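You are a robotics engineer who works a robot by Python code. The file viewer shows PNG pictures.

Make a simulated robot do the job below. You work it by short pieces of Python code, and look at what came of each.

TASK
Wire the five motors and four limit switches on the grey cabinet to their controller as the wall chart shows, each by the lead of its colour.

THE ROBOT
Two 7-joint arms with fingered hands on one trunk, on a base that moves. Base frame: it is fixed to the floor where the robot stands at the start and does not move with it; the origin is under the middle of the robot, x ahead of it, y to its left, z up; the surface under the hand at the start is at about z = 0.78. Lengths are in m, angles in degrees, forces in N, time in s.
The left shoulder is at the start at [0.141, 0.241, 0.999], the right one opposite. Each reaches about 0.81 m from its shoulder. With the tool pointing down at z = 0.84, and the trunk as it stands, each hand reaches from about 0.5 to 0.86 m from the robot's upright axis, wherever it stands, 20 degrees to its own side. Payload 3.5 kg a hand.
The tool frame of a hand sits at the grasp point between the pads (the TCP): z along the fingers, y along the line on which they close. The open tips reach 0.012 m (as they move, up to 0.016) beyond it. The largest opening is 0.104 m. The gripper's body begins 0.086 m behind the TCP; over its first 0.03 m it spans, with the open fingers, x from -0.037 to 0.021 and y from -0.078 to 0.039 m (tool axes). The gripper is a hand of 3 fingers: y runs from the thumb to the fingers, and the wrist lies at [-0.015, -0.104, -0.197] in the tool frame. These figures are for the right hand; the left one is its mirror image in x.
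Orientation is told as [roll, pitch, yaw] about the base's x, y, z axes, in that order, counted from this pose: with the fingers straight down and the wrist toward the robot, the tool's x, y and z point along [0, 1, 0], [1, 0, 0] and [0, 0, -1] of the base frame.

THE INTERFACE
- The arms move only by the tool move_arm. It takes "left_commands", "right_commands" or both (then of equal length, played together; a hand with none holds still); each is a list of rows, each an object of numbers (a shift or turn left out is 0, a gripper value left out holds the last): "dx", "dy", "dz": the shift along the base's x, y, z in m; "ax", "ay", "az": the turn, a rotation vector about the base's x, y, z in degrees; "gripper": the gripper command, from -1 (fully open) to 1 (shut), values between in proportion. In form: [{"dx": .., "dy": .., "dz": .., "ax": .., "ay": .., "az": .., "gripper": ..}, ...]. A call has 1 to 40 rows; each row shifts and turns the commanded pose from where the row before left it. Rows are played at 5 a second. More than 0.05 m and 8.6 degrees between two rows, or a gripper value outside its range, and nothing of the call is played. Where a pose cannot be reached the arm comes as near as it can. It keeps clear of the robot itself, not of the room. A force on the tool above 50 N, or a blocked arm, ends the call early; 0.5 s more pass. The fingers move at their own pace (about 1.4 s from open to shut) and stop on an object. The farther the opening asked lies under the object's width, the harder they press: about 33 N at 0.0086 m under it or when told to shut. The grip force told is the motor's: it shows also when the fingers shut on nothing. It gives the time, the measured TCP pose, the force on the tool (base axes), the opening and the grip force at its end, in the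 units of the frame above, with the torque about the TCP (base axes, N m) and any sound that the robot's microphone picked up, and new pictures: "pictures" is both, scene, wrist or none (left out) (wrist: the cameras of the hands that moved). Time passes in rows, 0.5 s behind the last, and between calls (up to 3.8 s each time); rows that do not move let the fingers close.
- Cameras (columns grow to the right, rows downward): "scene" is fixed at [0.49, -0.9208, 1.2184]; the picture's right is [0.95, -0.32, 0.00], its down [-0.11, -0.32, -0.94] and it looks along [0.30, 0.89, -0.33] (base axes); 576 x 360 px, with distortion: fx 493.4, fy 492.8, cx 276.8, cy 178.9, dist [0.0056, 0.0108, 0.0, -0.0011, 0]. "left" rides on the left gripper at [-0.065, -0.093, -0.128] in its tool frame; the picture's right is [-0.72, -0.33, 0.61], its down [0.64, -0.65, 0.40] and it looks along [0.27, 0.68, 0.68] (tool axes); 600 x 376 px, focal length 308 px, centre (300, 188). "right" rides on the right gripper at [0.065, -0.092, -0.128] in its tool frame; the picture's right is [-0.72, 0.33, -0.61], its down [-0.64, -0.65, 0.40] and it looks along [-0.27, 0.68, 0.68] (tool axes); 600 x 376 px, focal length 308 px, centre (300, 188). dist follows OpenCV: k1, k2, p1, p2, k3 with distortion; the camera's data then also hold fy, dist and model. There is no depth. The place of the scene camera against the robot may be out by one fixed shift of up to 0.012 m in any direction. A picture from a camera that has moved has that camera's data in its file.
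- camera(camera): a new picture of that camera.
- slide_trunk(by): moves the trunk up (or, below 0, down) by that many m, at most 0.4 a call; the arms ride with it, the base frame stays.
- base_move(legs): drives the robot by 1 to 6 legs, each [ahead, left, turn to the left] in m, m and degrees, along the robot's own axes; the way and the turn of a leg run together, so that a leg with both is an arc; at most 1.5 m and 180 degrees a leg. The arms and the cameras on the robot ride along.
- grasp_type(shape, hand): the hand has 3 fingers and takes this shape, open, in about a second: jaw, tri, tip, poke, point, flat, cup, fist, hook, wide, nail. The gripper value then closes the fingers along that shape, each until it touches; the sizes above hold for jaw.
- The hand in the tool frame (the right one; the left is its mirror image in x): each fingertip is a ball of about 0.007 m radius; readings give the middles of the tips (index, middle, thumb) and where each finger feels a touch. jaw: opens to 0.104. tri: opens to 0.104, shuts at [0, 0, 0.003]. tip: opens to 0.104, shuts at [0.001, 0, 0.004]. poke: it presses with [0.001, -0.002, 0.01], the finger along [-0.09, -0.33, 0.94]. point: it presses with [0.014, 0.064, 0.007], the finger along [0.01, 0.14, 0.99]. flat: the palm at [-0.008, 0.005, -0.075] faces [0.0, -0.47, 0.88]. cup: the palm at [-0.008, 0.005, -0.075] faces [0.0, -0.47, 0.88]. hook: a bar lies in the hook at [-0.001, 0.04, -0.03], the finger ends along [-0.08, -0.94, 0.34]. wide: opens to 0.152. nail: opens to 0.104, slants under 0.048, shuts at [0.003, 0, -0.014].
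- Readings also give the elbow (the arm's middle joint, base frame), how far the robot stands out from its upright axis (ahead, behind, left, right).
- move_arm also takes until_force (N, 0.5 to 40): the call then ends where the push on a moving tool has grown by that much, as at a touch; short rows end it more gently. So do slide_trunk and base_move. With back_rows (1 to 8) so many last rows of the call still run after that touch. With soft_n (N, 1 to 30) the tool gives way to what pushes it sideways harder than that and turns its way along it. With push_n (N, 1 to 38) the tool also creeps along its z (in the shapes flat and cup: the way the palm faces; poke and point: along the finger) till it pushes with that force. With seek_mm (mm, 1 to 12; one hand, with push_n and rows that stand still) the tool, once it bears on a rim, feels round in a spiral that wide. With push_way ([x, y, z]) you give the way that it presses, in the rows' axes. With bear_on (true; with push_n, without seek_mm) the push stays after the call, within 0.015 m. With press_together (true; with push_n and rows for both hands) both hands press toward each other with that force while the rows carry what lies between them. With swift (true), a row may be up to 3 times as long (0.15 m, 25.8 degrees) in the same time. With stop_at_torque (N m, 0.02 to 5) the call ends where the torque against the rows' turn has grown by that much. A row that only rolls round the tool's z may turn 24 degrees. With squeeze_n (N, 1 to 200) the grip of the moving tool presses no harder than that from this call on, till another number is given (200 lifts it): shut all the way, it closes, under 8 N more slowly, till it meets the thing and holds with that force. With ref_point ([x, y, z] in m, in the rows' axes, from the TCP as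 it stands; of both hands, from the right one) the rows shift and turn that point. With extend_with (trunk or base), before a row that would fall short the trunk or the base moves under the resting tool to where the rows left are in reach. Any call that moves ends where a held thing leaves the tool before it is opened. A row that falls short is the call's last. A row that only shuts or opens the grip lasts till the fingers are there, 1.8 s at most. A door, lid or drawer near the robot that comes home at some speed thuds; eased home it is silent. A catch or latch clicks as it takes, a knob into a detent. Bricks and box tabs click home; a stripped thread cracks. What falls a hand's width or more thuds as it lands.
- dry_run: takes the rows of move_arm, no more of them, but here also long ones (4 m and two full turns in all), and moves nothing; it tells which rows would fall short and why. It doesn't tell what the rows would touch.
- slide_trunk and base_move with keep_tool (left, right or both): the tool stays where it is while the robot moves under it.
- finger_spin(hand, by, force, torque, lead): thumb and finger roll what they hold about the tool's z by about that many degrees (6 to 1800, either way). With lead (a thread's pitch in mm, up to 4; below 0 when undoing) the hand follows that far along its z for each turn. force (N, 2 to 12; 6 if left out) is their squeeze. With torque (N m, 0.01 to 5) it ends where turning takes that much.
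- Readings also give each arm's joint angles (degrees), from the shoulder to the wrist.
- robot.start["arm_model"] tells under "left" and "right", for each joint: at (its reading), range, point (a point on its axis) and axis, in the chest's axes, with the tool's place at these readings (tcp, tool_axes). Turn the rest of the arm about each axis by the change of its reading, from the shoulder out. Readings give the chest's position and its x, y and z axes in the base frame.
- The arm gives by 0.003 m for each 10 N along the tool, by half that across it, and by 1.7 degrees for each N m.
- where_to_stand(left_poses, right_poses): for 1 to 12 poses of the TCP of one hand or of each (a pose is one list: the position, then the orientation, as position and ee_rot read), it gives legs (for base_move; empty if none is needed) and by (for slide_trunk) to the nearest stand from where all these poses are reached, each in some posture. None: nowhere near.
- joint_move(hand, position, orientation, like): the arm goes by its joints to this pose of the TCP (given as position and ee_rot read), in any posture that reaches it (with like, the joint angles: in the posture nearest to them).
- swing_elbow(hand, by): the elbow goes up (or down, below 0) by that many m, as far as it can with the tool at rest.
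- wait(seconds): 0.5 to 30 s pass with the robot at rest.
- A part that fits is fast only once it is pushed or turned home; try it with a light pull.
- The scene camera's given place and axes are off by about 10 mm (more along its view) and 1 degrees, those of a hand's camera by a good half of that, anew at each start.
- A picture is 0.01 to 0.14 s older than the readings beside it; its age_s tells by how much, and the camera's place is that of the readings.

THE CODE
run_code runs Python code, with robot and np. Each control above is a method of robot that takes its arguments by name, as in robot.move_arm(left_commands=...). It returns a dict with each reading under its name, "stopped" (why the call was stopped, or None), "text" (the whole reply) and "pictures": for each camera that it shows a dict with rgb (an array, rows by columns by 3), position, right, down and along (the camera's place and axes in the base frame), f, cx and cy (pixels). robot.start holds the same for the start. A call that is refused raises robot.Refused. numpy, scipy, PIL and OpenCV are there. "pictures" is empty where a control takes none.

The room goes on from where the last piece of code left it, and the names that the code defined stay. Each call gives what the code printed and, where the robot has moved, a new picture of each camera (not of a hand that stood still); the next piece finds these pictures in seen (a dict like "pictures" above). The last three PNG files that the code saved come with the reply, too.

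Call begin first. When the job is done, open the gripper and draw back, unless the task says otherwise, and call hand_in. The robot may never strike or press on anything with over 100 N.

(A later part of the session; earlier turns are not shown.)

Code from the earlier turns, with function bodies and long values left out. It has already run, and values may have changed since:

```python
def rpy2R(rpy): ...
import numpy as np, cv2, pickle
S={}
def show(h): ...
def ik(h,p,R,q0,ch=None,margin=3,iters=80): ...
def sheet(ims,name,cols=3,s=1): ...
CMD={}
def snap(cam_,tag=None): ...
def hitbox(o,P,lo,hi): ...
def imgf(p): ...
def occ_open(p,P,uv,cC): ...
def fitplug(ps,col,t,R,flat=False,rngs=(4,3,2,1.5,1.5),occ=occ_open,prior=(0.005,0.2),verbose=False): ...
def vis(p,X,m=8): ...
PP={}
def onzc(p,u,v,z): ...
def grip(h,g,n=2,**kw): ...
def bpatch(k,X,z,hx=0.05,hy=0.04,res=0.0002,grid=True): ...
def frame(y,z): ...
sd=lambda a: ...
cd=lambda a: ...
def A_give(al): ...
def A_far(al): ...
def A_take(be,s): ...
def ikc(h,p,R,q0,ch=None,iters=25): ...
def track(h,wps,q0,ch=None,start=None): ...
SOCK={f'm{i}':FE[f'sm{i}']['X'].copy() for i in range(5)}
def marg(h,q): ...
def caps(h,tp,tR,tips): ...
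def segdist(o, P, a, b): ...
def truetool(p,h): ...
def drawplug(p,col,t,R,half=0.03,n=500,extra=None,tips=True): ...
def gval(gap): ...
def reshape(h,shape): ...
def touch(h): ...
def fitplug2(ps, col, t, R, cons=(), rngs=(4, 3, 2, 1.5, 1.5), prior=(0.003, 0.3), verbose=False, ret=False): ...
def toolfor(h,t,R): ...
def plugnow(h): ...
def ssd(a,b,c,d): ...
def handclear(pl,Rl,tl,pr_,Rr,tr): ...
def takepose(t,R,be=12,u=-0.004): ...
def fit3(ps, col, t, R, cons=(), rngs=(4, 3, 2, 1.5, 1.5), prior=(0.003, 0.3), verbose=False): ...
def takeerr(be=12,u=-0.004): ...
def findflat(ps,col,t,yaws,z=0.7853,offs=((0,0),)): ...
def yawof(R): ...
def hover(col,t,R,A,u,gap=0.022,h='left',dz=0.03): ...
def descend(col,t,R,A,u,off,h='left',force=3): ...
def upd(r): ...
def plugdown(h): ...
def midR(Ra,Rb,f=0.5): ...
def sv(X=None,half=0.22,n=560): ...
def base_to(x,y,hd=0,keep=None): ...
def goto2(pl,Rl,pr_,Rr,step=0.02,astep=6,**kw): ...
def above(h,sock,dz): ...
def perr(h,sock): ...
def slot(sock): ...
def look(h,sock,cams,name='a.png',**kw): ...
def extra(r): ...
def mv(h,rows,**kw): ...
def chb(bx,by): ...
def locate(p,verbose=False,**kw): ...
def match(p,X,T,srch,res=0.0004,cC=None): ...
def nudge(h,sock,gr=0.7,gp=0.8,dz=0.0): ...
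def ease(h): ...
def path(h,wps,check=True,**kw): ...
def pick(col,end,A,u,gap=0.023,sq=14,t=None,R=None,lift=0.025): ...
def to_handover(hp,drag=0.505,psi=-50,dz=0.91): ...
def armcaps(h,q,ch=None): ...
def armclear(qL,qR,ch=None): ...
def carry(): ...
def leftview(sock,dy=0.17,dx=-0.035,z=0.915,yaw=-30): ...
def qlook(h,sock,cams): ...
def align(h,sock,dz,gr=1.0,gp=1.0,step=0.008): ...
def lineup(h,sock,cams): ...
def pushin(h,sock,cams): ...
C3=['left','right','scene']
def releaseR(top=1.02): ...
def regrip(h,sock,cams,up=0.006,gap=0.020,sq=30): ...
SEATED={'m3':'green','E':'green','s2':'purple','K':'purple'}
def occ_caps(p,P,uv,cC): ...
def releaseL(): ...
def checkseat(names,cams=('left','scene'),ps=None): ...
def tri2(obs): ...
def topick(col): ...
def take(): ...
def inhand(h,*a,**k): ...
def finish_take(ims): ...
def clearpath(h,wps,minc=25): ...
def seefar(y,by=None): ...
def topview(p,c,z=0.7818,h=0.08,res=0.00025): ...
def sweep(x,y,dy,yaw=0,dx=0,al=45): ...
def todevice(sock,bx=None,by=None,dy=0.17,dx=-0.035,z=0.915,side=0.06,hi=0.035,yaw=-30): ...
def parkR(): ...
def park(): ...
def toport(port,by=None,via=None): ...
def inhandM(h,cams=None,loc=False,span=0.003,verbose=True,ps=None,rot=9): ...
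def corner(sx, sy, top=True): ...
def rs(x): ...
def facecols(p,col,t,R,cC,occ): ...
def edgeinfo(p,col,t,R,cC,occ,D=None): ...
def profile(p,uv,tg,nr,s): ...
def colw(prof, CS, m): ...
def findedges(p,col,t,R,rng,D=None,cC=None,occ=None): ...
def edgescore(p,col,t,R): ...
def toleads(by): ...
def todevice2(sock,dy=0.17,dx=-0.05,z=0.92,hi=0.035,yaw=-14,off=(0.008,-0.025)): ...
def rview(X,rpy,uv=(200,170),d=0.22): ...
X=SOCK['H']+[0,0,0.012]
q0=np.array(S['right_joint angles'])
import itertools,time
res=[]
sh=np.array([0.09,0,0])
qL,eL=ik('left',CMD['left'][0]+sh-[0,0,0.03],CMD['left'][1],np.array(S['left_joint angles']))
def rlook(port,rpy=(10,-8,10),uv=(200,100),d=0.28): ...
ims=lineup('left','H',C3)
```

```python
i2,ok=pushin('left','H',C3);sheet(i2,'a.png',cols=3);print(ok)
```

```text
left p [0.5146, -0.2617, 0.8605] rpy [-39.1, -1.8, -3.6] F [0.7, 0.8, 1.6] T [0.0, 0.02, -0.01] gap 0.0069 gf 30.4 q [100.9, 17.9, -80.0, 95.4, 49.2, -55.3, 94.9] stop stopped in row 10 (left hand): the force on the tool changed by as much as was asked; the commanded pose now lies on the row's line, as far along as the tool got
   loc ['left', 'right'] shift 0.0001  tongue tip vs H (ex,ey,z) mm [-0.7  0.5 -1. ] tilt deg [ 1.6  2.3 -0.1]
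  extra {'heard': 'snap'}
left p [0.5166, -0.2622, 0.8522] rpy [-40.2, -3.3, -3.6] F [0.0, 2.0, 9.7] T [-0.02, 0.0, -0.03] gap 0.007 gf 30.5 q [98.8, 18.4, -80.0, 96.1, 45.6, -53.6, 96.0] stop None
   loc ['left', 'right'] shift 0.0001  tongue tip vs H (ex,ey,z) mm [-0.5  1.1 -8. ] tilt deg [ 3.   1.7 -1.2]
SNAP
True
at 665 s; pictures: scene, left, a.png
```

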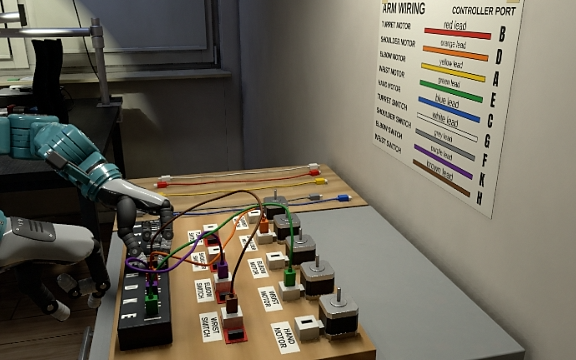

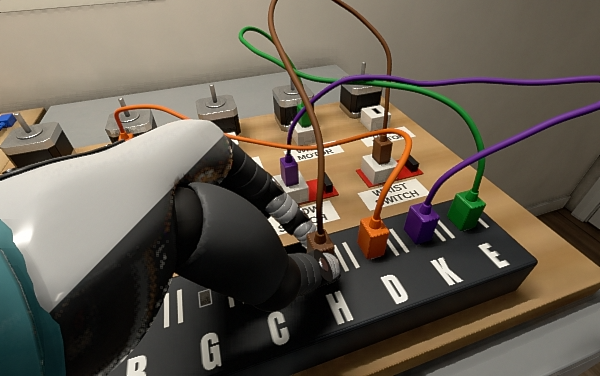

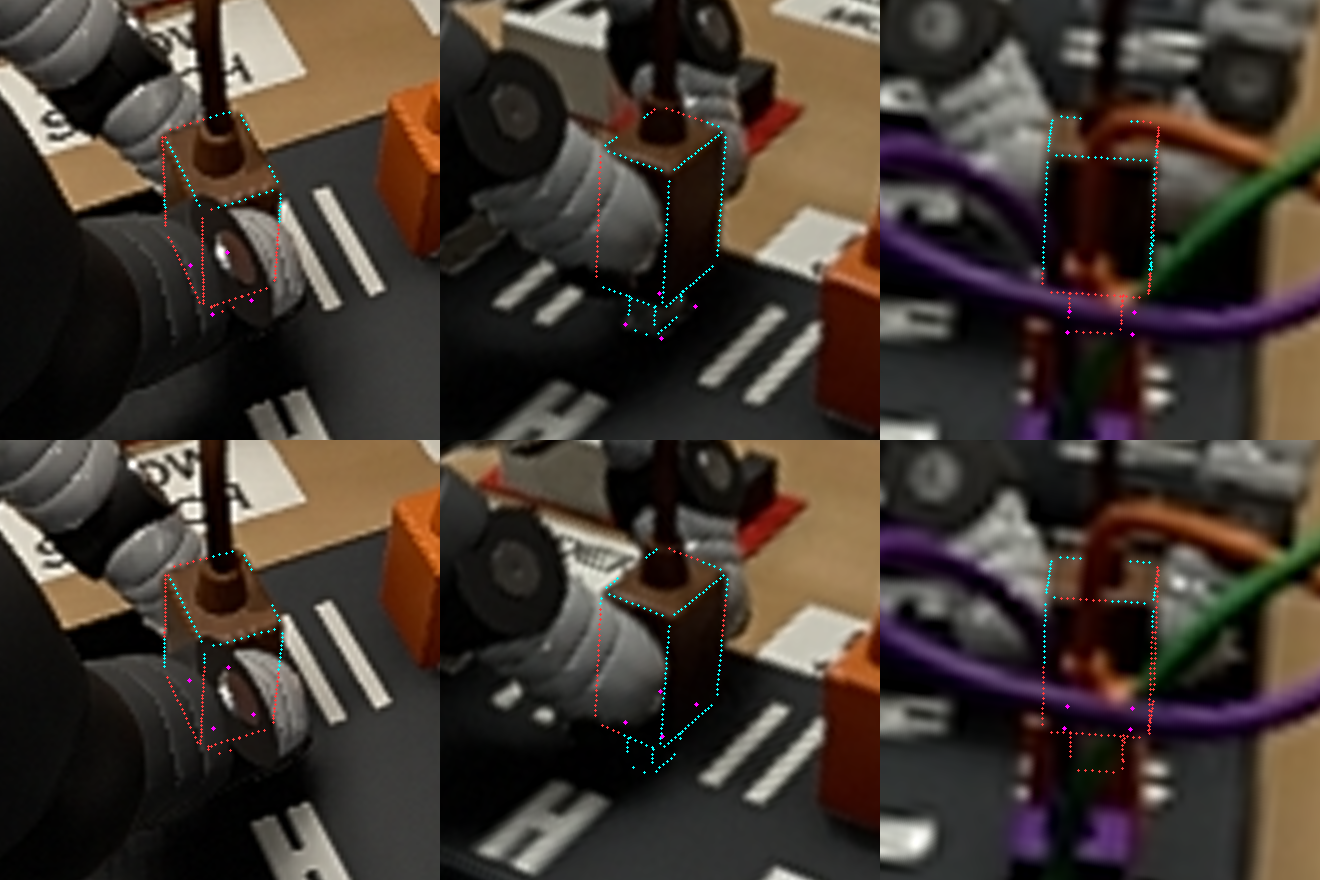

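```python
SEATED['H']='brown';releaseL()
ims=checkseat(['H','s3','D','K','E'],cams=('left','right','scene'));sheet(ims,'a.png',cols=5)
def unlook():
    p0,R0_=CMD['right'];pp,Rp_=parkR();pp[0]=min(pp[0],0.38)
    w=[(np.array([p0[0]-0.03,p0[1]-0.07,0.96]),midR(R0_,Rp_)),(pp,Rp_)];path('right',w);show('right')
unlook()
```

```text
left p [0.5157, -0.2619, 0.8525] rpy [-39.7, -2.8, -3.6] F [-1.1, 1.7, -0.2] T [0.04, 0.09, 0.03] gap 0.0072 gf 18.0 q [99.1, 18.2, -79.8, 95.9, 46.3, -54.3, 95.6] stop None
left p [0.5111, -0.1917, 0.8934] rpy [-39.9, -2.8, -3.7] F [0.5, 0.0, 0.2] T [0.0, 0.0, 0.0] gap 0.0226 gf 0.1 q [102.8, 30.8, -76.5, 105.2, 55.7, -55.5, 90.6] stop None
H brown offset mm [ 0.1 -0.2 -0.4] tilt [ 0.6 -0.5 -5.9] inl 160
s3 brown offset mm [0.7 0.5 0. ] tilt [-2.   0.5 -0.9] inl 235
D orange offset mm [ 0.2 -0.  -0.3] tilt [-0.5 -0.7 -2.1] inl 184
K purple offset mm [ 0.2 -0.1 -0.1] tilt [-0.6 -1.5 -1.7] inl 193
E green offset mm [ 0.   0.1 -0.2] tilt [ 0.2 -0.1 -2.6] inl 200
right p [0.2877, -0.6323, 1.0456] rpy [0.2, -20.2, -0.1] F [0.7, -1.0, -0.4] T [0.04, 0.02, -0.02] gap 0.021 gf 0.1 q [141.7, 108.4, -66.3, 122.5, 96.9, -85.2, 15.2] stop None
at 676 s; pictures: scene, right, left, a.png
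```

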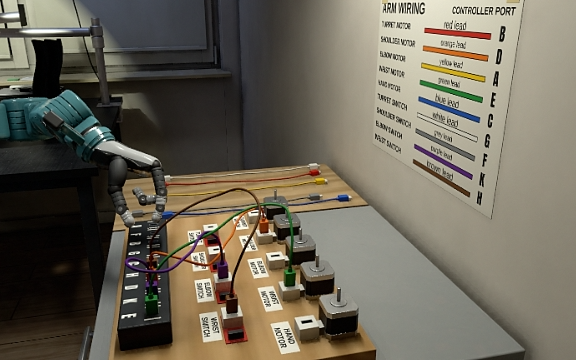

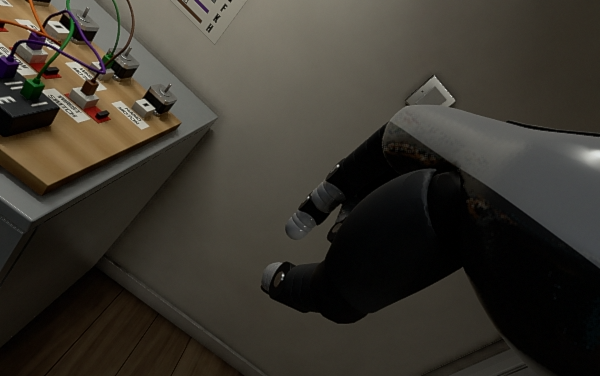

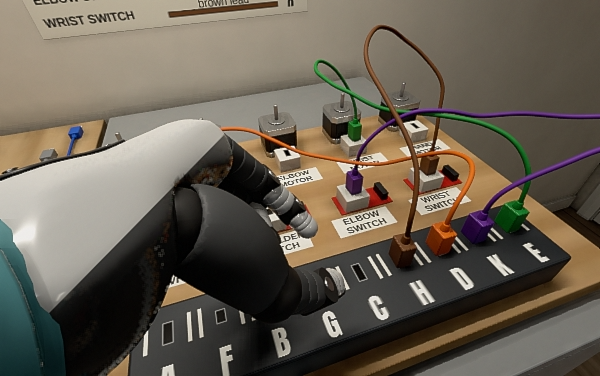

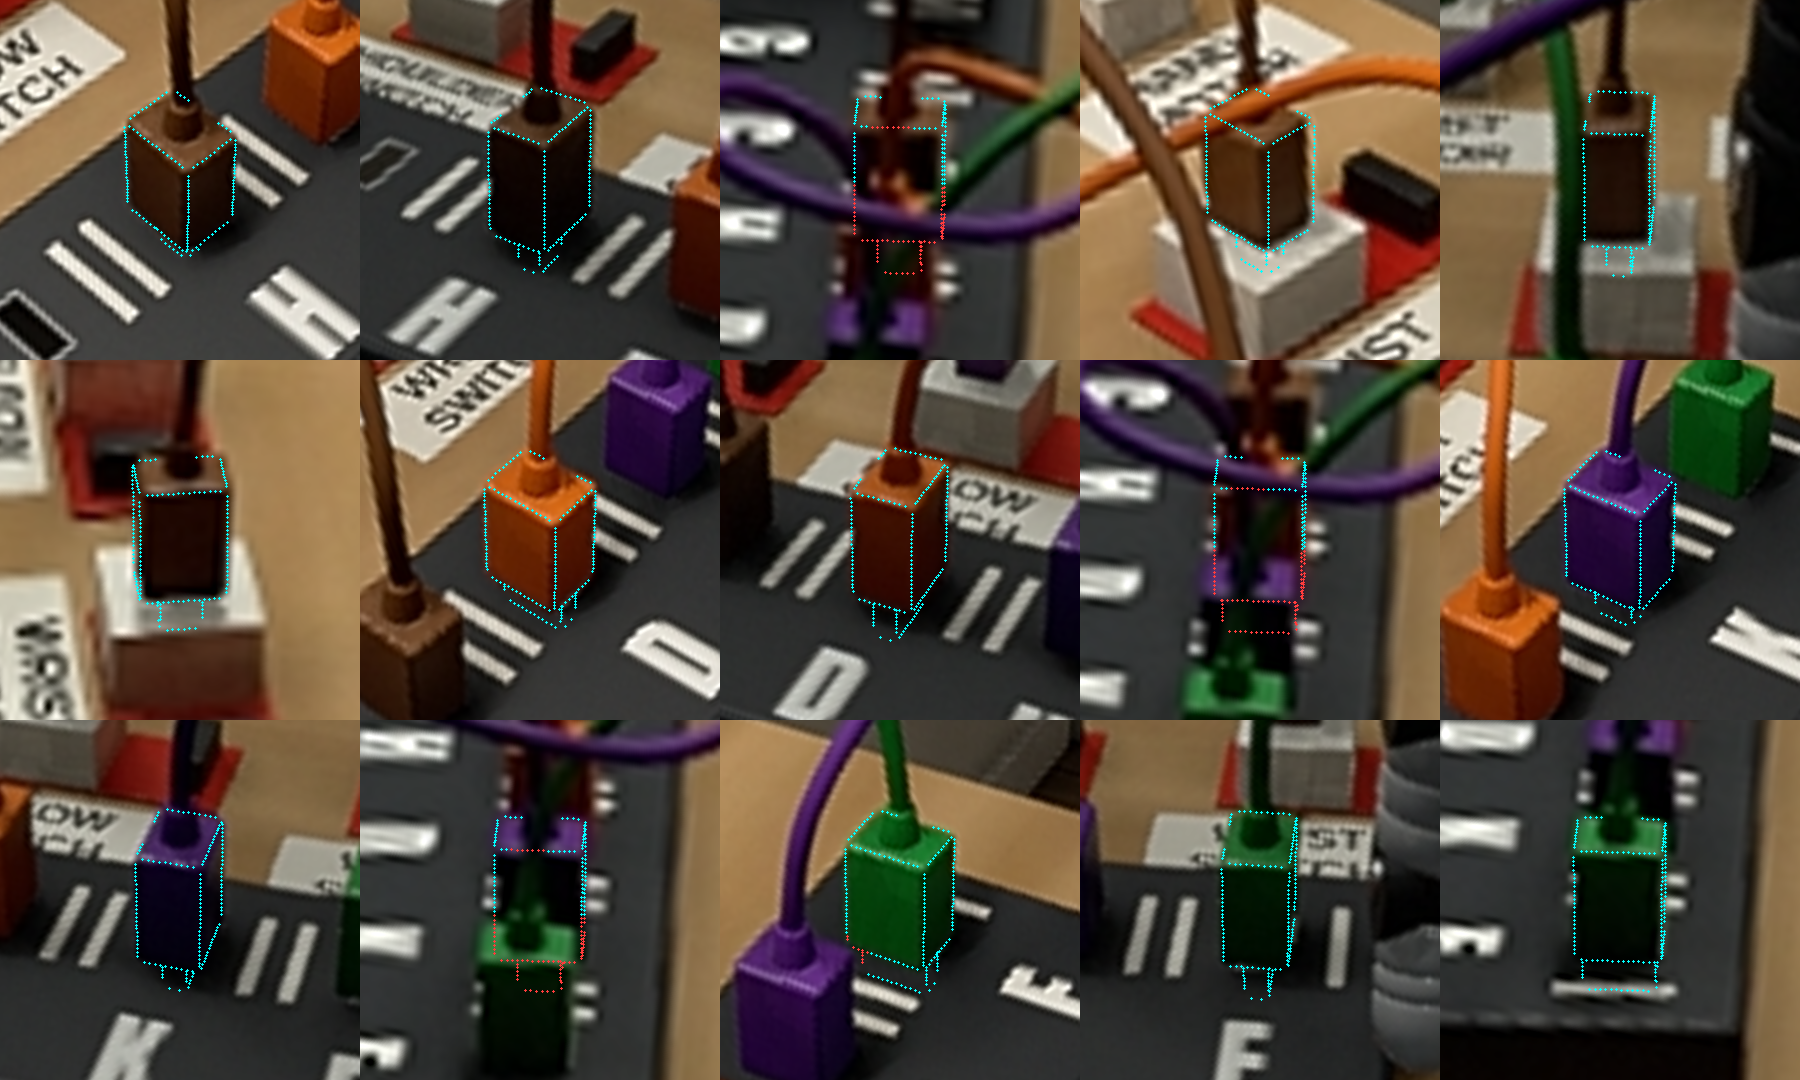

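```python
toleads(0.08)
t,R=PP['blue','n'];p_=CMD['left'][0]
path('left',[(np.array([0.54,(p_[1]+t[1])/2,0.93]),rpy2R([0,0,-50])),(t+[0,0,0.07],R@A_give(38))])
upd(robot.wait(seconds=0.5));show('left');p=snap('left');locate(p)
t2,R2=fitplug([p],'blue',t,R,flat=True,occ=occ_caps,prior=(0.01,0.2),verbose=True);print(t2,yawof(R2),t,yawof(R))
sheet([topview(p,t2),drawplug(p,'blue',t2,R2,0.04)],'a.png',cols=2)
```

```text
base [-0.0089, 0.0893, -0.8] None
left p [0.6217, 0.149, 0.946] rpy [-39.8, -2.9, -3.5] F [0.3, 0.7, 0.5] T [-0.03, -0.02, -0.01] gap 0.0226 gf 0.2 q [107.6, 45.7, -72.1, 107.0, 73.9, -55.0, 75.3] stop None
right p [0.3929, -0.3905, 1.0454] rpy [0.0, -20.2, -0.1] F [-0.4, -0.4, -0.6] T [0.03, 0.02, 0.0] gap 0.021 gf 0.1 q [143.5, 108.0, -67.8, 122.8, 96.4, -85.8, 15.5] stop None
left p [0.5624, 0.0574, 0.8524] rpy [38.0, -0.1, -94.2] F [0.5, 0.0, -0.5] T [-0.02, 0.0, -0.02] gap 0.0226 gf 0.1 q [110.7, 29.8, -87.7, 115.2, 60.2, -50.1, -9.8] stop None
blue n [123] med 0.28
[0.5642 0.0558 0.7853] 175.2 [0.564  0.0578 0.7853] 175.7
at 685 s; pictures: scene, right, left, a.png
```

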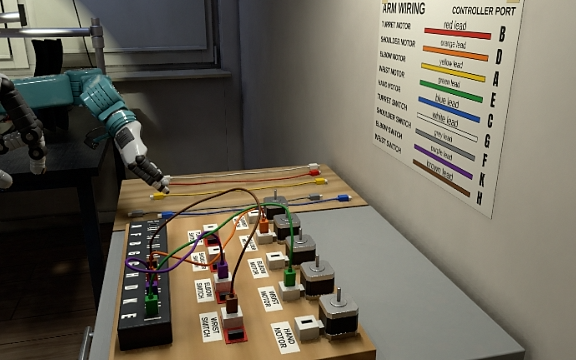

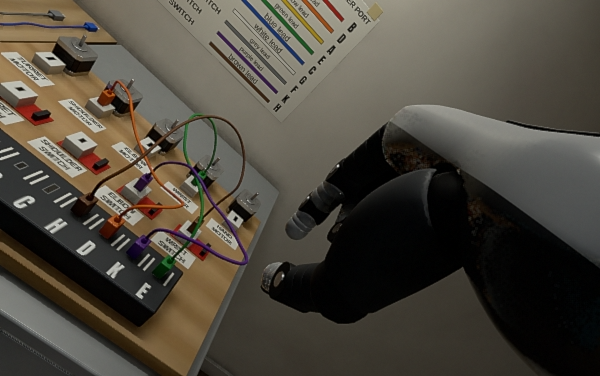

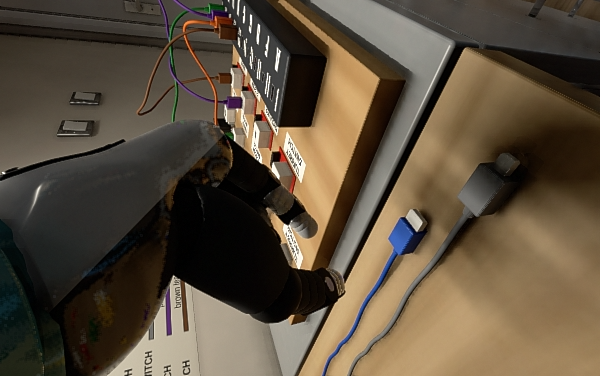

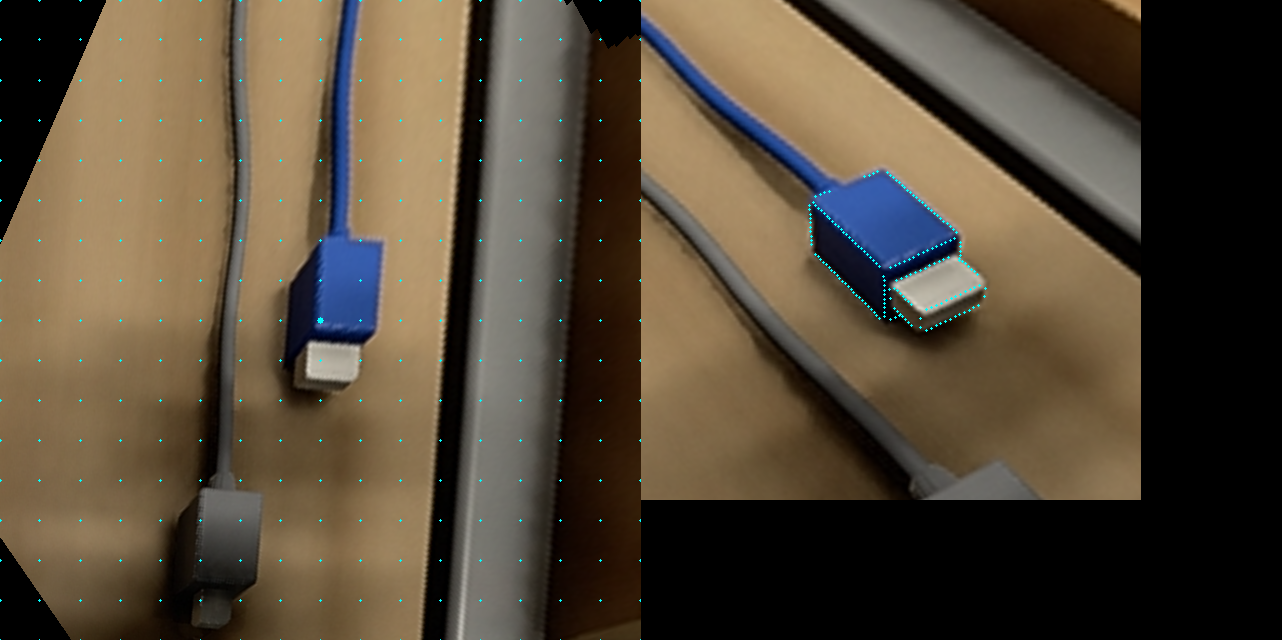

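```python
ims=pick('blue','n',A_give(38),0.003,gap=0.020,t=t2,R=R2);sheet(ims,'a.png',cols=3)
```

```text
blue n [123] med 0.26
flat-prev [ 0.4 -0.9  0. ] yaw 175.1 free-flat [-0.2  0.1  0.1] true-cmd [-1.  -0.9 -1.8]
left p [0.5585, 0.0554, 0.7899] rpy [38.0, -0.2, -95.2] F [0.0, 0.4, -0.1] T [-0.02, -0.02, 0.01] gap 0.0203 gf 0.1 q [102.7, 30.0, -90.7, 115.1, 50.3, -46.5, -8.8] stop None
[[-0.0029, 0.0189, 0.0129], None, None]
tips z [np.float64(0.7871), np.float64(0.7882)]
left p [0.5586, 0.0554, 0.7927] rpy [38.0, -0.2, -95.2] F [-0.2, 0.0, 0.9] T [-0.01, -0.03, -0.01] gap 0.0091 gf 6.4 q [102.7, 29.9, -90.7, 115.1, 50.3, -46.6, -8.7] stop None
left p [0.5583, 0.0554, 0.8175] rpy [38.0, -0.3, -95.2] F [-0.1, 0.1, 0.8] T [0.04, 0.0, 0.0] gap 0.0091 gf 6.3 q [105.6, 30.0, -89.1, 115.7, 54.5, -48.2, -9.6] stop None
[[-0.001, 0.0059, 0.0042], None, [0.0001, -0.0092, 0.0025]]
blue n [83] med 0.18 inl 65 shift [[0.0, -0.0, -0.0]]
  in-hand change mm [-2.2 -1.4 -2.4] deg(plug axes) [-1.7  0.1  0.5] tips in plug [ 0.4 12.2  0.7] [ -0.6 -12.6   1.7]
at 693 s; pictures: scene, left, a.png
```

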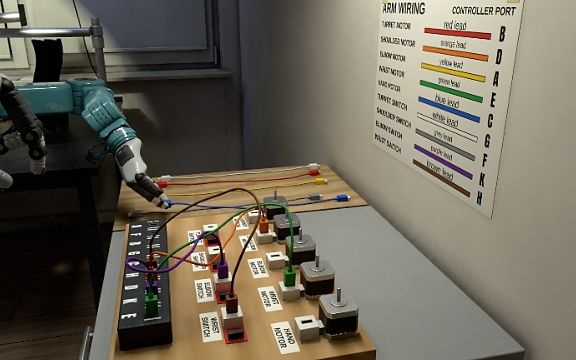

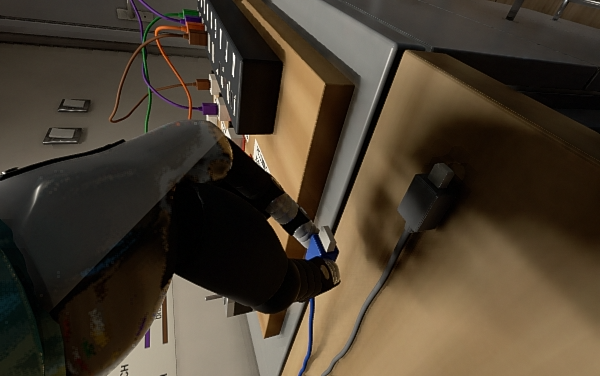

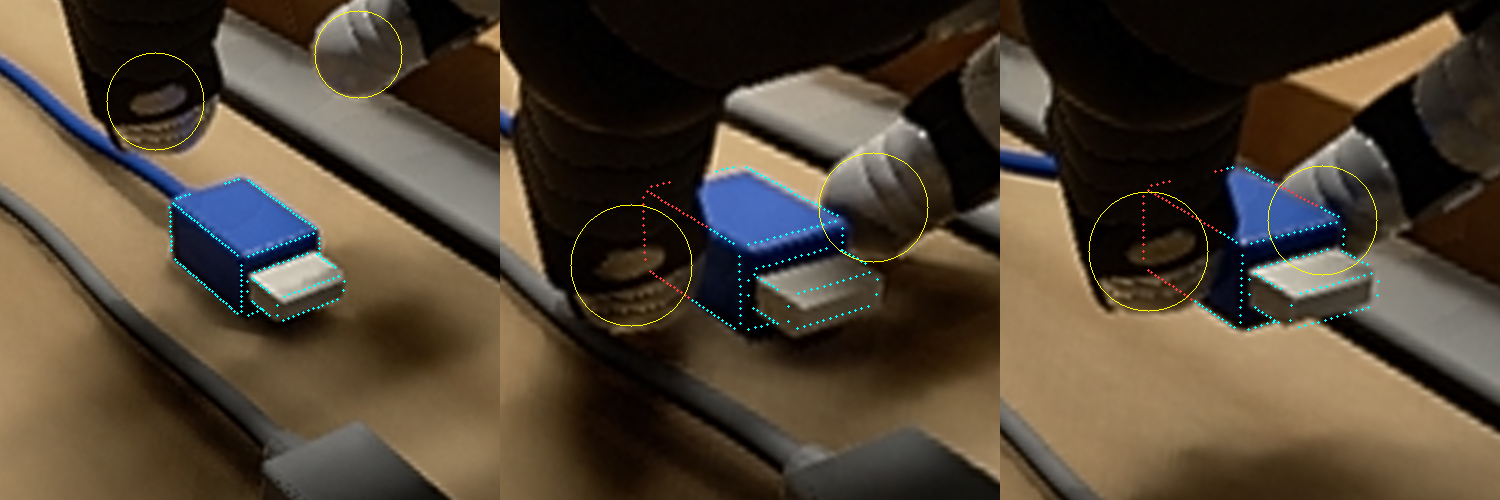

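```python
path('left',[(CMD['left'][0]+[-0.003,-0.015,0.03],CMD['left'][1])],step=0.01)
base_to(-0.01,0.045,keep='left')
ims=to_handover([0.525,0.05,0.94],drag=0.51,dz=0.92)
sheet(ims+[sv(np.array([0.7,0.0,0.85]),0.3,600)],'a.png',cols=3)
```

```text
base [-0.009, 0.042, -0.7] None
left p [0.5211, 0.0515, 0.9448] rpy [37.9, -1.9, -140.7] F [0.2, 0.5, -0.2] T [0.0, -0.01, -0.04] gap 0.0097 gf 5.8 q [107.5, 35.0, -68.1, 98.6, 123.3, -68.6, -89.1] stop None
right p [0.5276, -0.0163, 0.9394] rpy [47.4, 89.9, -14.2] F [-0.4, 0.5, -0.5] T [0.02, -0.02, 0.01] gap 0.0255 gf 0.0 q [106.2, 36.1, -77.2, 79.5, 136.4, -85.5, 106.4] stop None
elbow [0.3827, -0.3568, 0.995]
blue n [78, 73] med 0.28 inl 109 shift [[-0.0, -0.4, -0.1], [-0.0, 0.5, 0.1]]
  in-hand change mm [0.1 0.1 0.9] deg(plug axes) [ 1.  -2.4  2. ] tips in plug [ 1.5 12.1  1. ] [  0.6 -13.1   1.5]
at 708 s; pictures: scene, right, left, b.png, a.png
```

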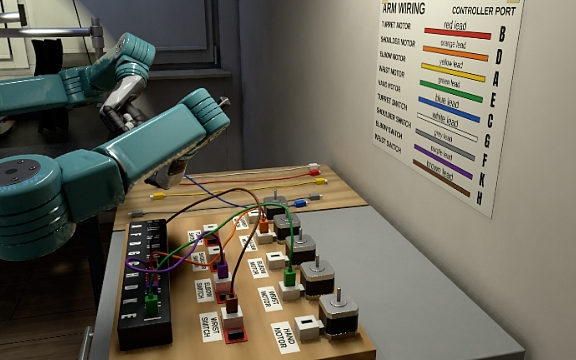

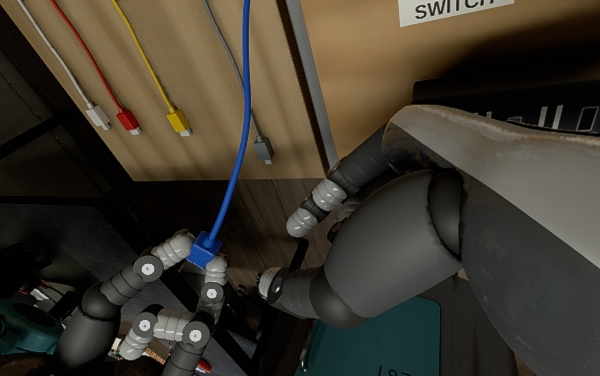

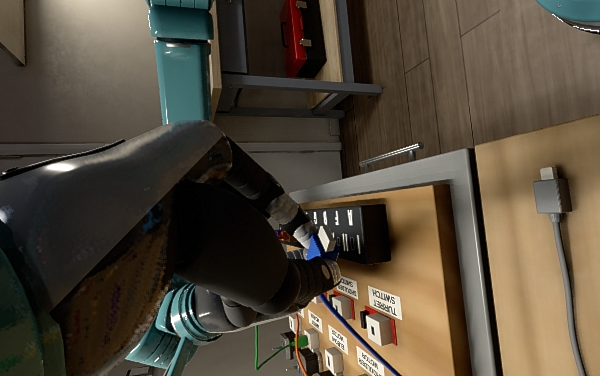

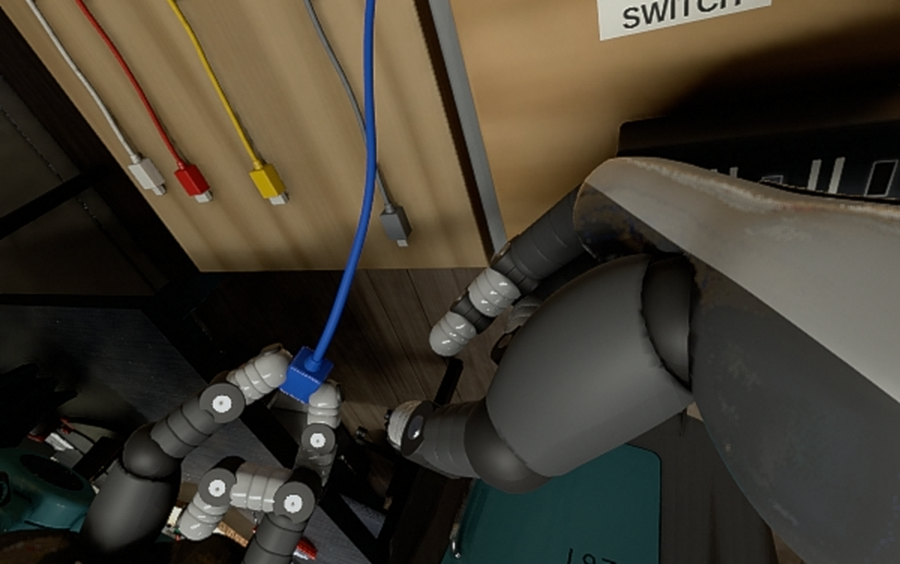

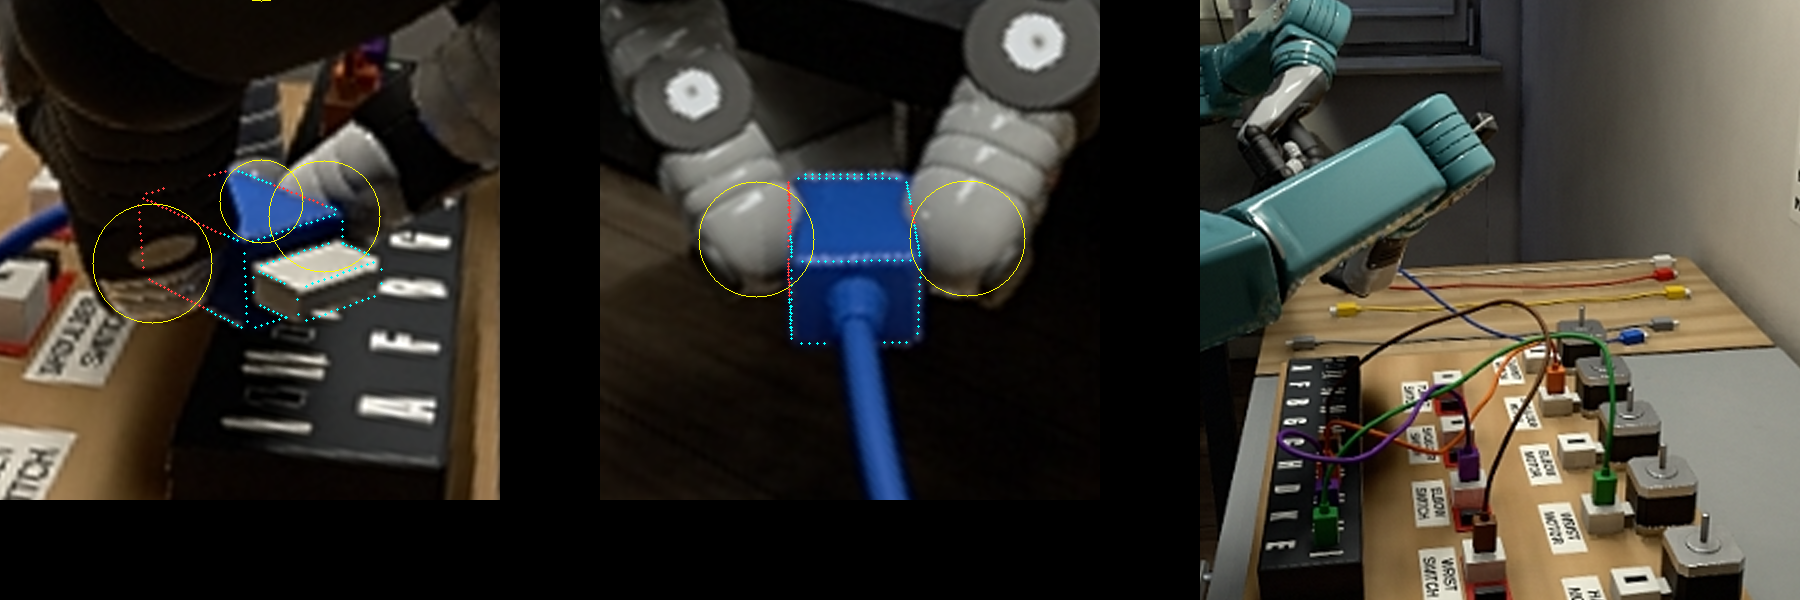

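```python
ims=take();sheet(ims,'a.png',cols=2)
upd(robot.swing_elbow(hand='right',by=0.04));show('right');print(S['right_elbow'])
p=seefar(0.03,by=0.02);print(S['right_elbow'])
```

```text
right tips in plug [-49.7  39.9 -17. ] [-49.   41.2  23.2]
blue n [78, 74] med 0.22 inl 133 shift [[-0.0, -0.2, 0.0], [0.0, 0.3, -0.0]]
  in-hand change mm [0.1 0.5 0.2] deg(plug axes) [-1.  -0.3 -1.2] tips in plug [ 1.4 11.6  1.3] [  1.  -13.6   1.3]
  right tips in plug [-17.1  11.1 -19.3] [-18.1  10.9  20.9]
blue n [80, 52] med 0.23 inl 108 shift [[0.1, -0.2, -0.5], [-0.1, 0.2, 0.5]]
  in-hand change mm [ 0.3 -0.4  0. ] deg(plug axes) [0.6 1.9 2.1] tips in plug [ 2.1 12.   1.1] [  0.8 -13.2   1.3]
  right tips in plug [ -1.4   0.4 -20.6] [-3.4  0.9 19.5]
err [ 1.21   -0.7956  1.2096]
blue n [80, 58] med 0.22 inl 111 shift [[0.1, -0.3, -0.2], [-0.1, 0.3, 0.2]]
  in-hand change mm [-0.4  0.1  0. ] deg(plug axes) [-0.1 -2.  -1.2] tips in plug [ 1.6 11.9  1.3] [  0.8 -13.3   1.6]
  right tips in plug [ -4.4  -0.2 -19.1] [-5.   0.2 21.1]
right p [0.5292, 0.044, 0.938] rpy [-147.7, 87.8, 151.3] F [2.8, 1.6, -0.3] T [-0.01, -0.02, 0.01] gap 0.0057 gf 15.6 q [106.1, 27.4, -78.7, 75.8, 137.1, -81.5, 108.6] stop None
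[[0.0023, 0.0044, 0.0037], None, [-0.0015, -0.0064, 0.003]]
right p [0.5289, 0.0437, 0.9382] rpy [-149.2, 87.8, 149.7] F [-0.1, -0.2, -0.3] T [-0.01, 0.0, -0.03] gap 0.005 gf 14.9 q [107.2, 27.8, -78.0, 76.9, 137.2, -81.6, 109.8] stop None
multi [9.2, 9.1, 8.7, 8.5, 7.8, 5.9, 5.5, 5.3, 4.9, 4.3, 3.8, 3.5, 2.9] moved [-1.3 -1.7 -1.5] [-6.3  2.  -0.1]
blue n [85, 38] med 0.33 inl 97 shift [[0.5, 0.0, -0.1], [-0.4, -0.0, 0.1]]
  in-hand change mm [ 0.1 -0.  -0.2] deg(plug axes) [-1.   0.3 -0.2] tips in plug [-3.  -2.8 -9.9] [-4.6 -2.3 10.5]
right p [0.5281, 0.0443, 0.9384] rpy [-150.8, 87.7, 148.4] F [1.3, -0.2, 0.2] T [-0.02, -0.02, -0.02] gap 0.005 gf 15.3 q [117.1, 28.3, -94.7, 76.7, 150.2, -75.9, 101.7] stop None
[0.4049, -0.3226, 1.0312]
  arm clearance (48, 0, 3)
base [0.0677, 0.0145, -0.8] None
  arm clearance (75, 9, 14)
left p [0.7589, 0.0619, 0.866] rpy [44.7, -0.2, -90.1] F [0.1, 0.1, 0.3] T [0.0, 0.03, 0.04] gap 0.028 gf 0.0 q [106.0, 34.4, -81.6, 97.0, 68.5, -43.7, -35.3] stop None
right p [0.5254, 0.0424, 0.9373] rpy [-149.4, 87.7, 149.8] F [0.5, 0.0, 0.1] T [0.03, 0.03, 0.01] gap 0.0046 gf 15.5 q [118.8, 34.7, -95.2, 100.1, 147.5, -61.7, 111.6] stop None
[0.4629, -0.3765, 1.0371]
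at 728 s; pictures: scene, right, left, a.png, b.png
```

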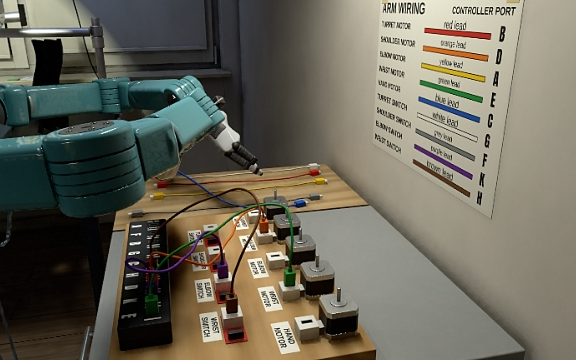

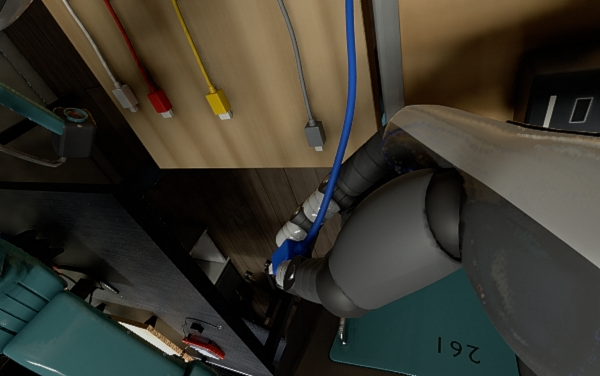

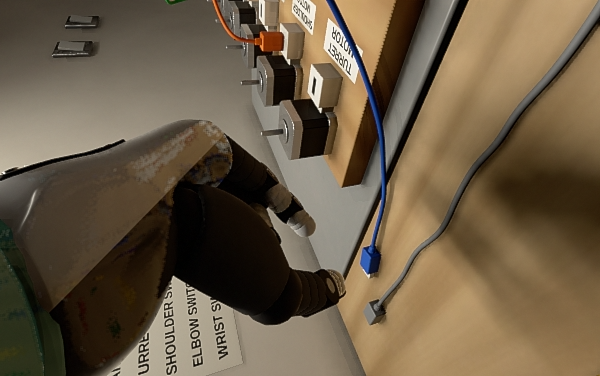

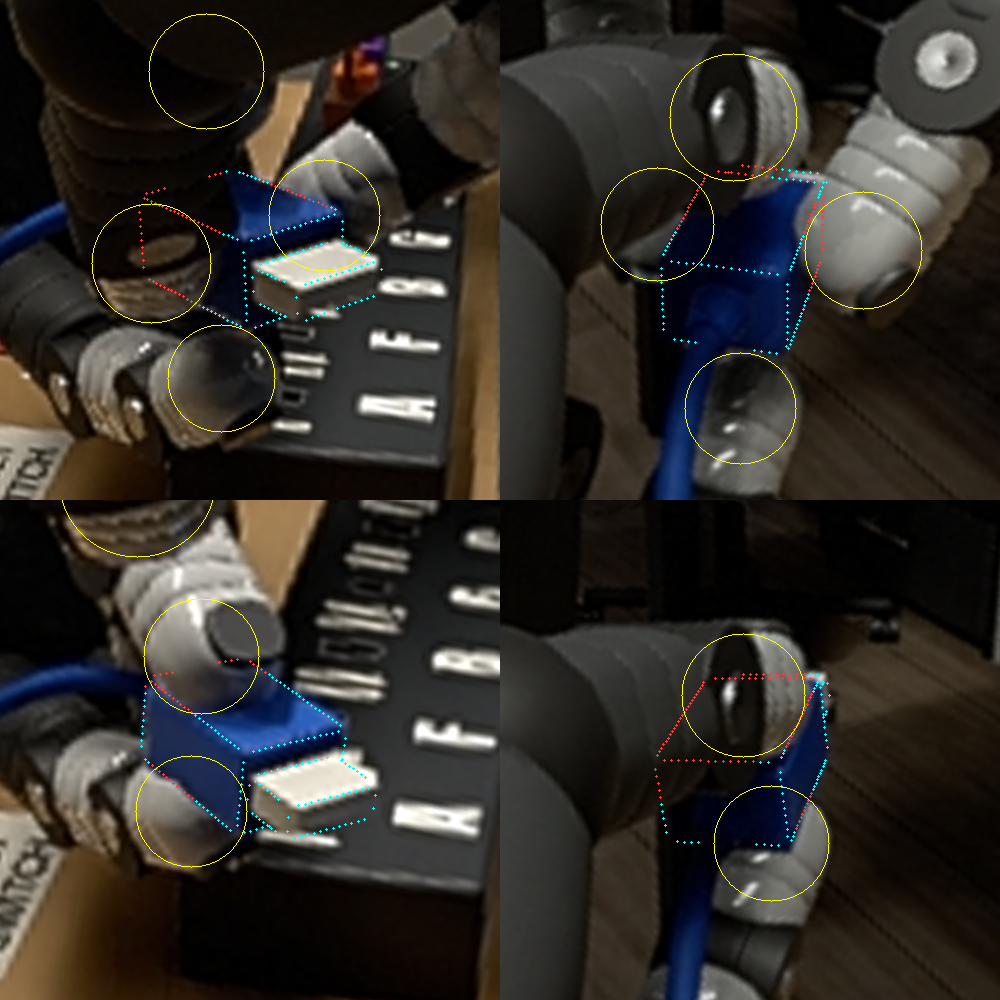

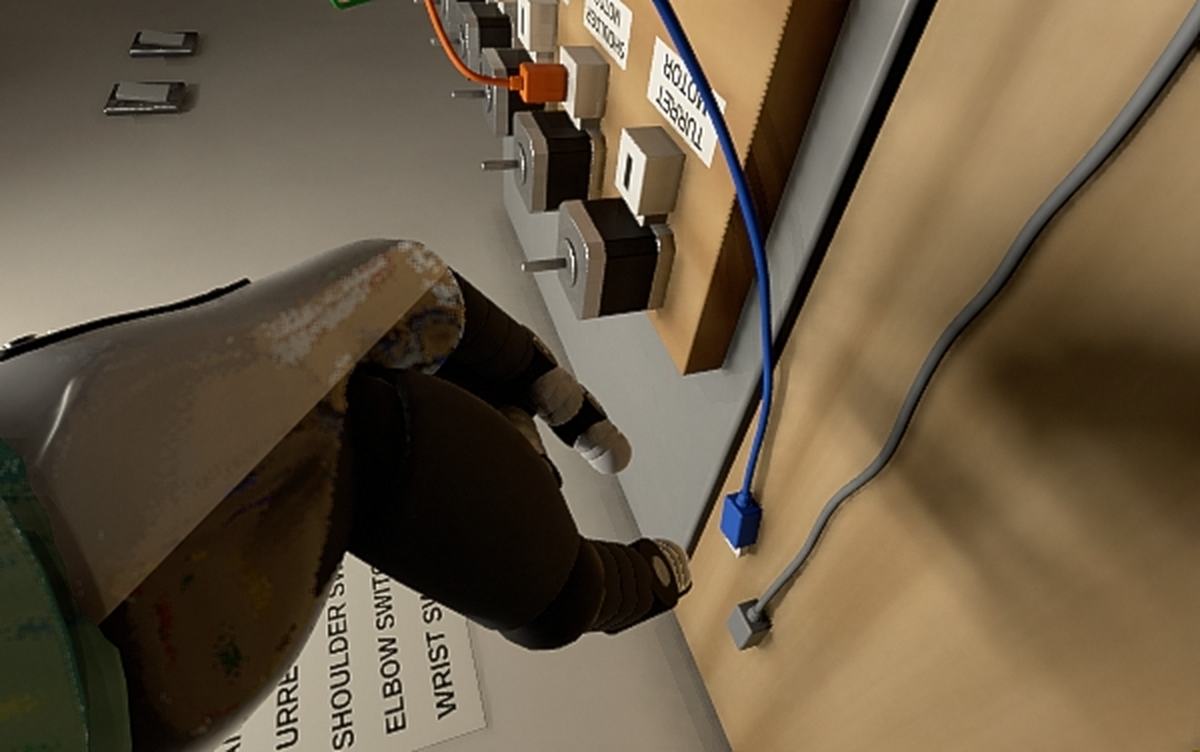

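```python
t,R=findflat([p],'blue',onzc(p,370,260,0.7865),(-10,5,20))
sheet([topview(p,t),drawplug(p,'blue',t,R,0.04)],'a.png',cols=2);print(S['right_fingertips'])
```

```text
scores [np.float64(11.8), np.float64(11.8), np.float64(11.8)] [0.8501 0.0249 0.7853] 10.3
[[0.0018, 0.0064, 0.0037], [-0.0077, -0.002, -0.0583], [-0.0057, -0.0111, 0.0025]]
at 728 s; pictures: a.png
```

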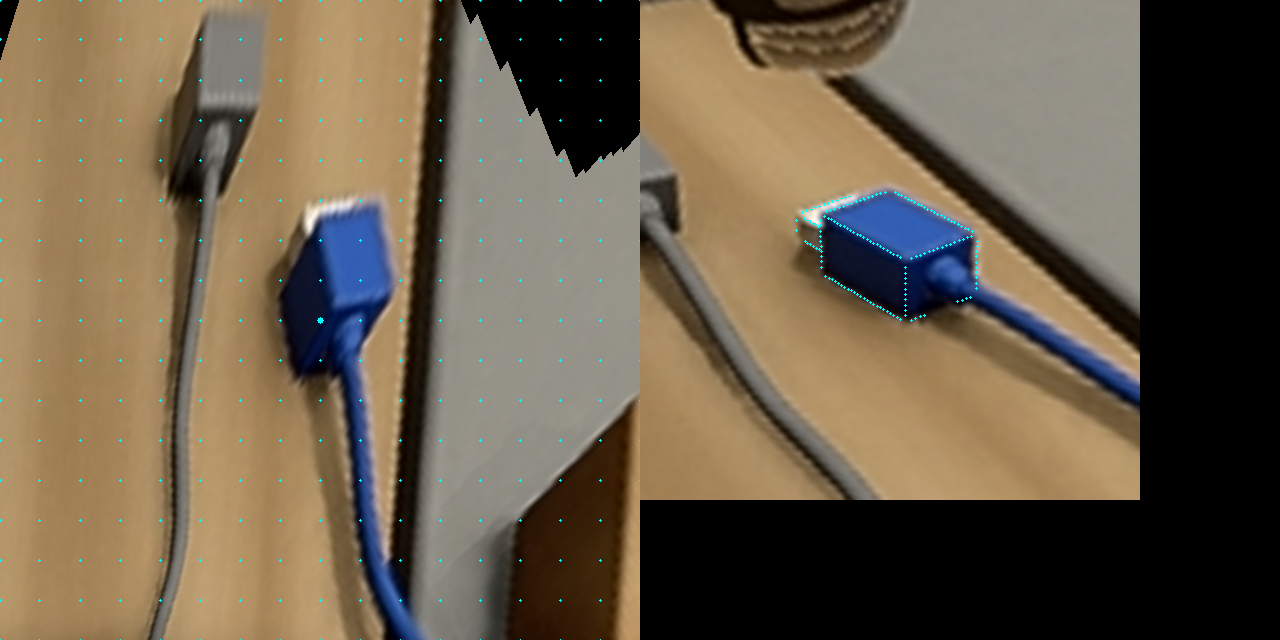

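```python
path('left',[(t+[-0.03,0,0.06],R@A_far(50))])
ims=pick('blue','f',A_far(50),-0.005,gap=0.021,sq=20,t=t,R=R)
sheet(ims,'a.png',cols=3);show('right')
```

```text
blue n [107] med 0.42
flat-prev [1.4 0.4 0. ] yaw 9.6 free-flat [-0.1 -0.   0. ] true-cmd [0.7 2.2 0. ]
left p [0.8428, 0.0242, 0.7903] rpy [50.2, -0.2, -80.2] F [0.1, 0.2, 1.0] T [0.01, -0.02, 0.04] gap 0.0238 gf 0.1 q [97.4, 17.3, -83.5, 72.1, 46.9, -35.3, -26.5] stop None
[None, None, [-0.0033, -0.0213, 0.0117]]
tips z [np.float64(0.7888), np.float64(0.7882)]
left p [0.8429, 0.0242, 0.7904] rpy [50.2, -0.2, -80.2] F [0.3, -0.8, 0.7] T [0.0, 0.0, -0.01] gap 0.0135 gf 16.8 q [97.3, 17.3, -83.5, 72.1, 46.9, -35.2, -26.4] stop None
left p [0.8418, 0.0221, 0.8158] rpy [50.1, -0.1, -80.2] F [-0.7, 0.2, 0.6] T [0.0, -0.01, -0.01] gap 0.0112 gf 17.9 q [99.7, 17.6, -82.7, 73.5, 49.1, -37.8, -27.2] stop None
[[-0.003, 0.008, 0.0041], None, [-0.0005, -0.0065, 0.0028]]
blue n [35] med 0.19 inl 33 shift [[0.0, 0.0, -0.0]]
  in-hand change mm [-1.5  0.7 -2.7] deg(plug axes) [10.1 -2.8  0.2] tips in plug [ -2.9 -11.7   1.1] [-2.  11.9  0.1]
right p [0.5255, 0.0424, 0.9373] rpy [-149.3, 87.7, 149.9] F [0.2, 0.3, 0.4] T [0.0, 0.01, -0.02] gap 0.0046 gf 15.1 q [118.8, 34.7, -95.2, 100.1, 147.5, -61.7, 111.6] stop None
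at 737 s; pictures: scene, left, a.png
```

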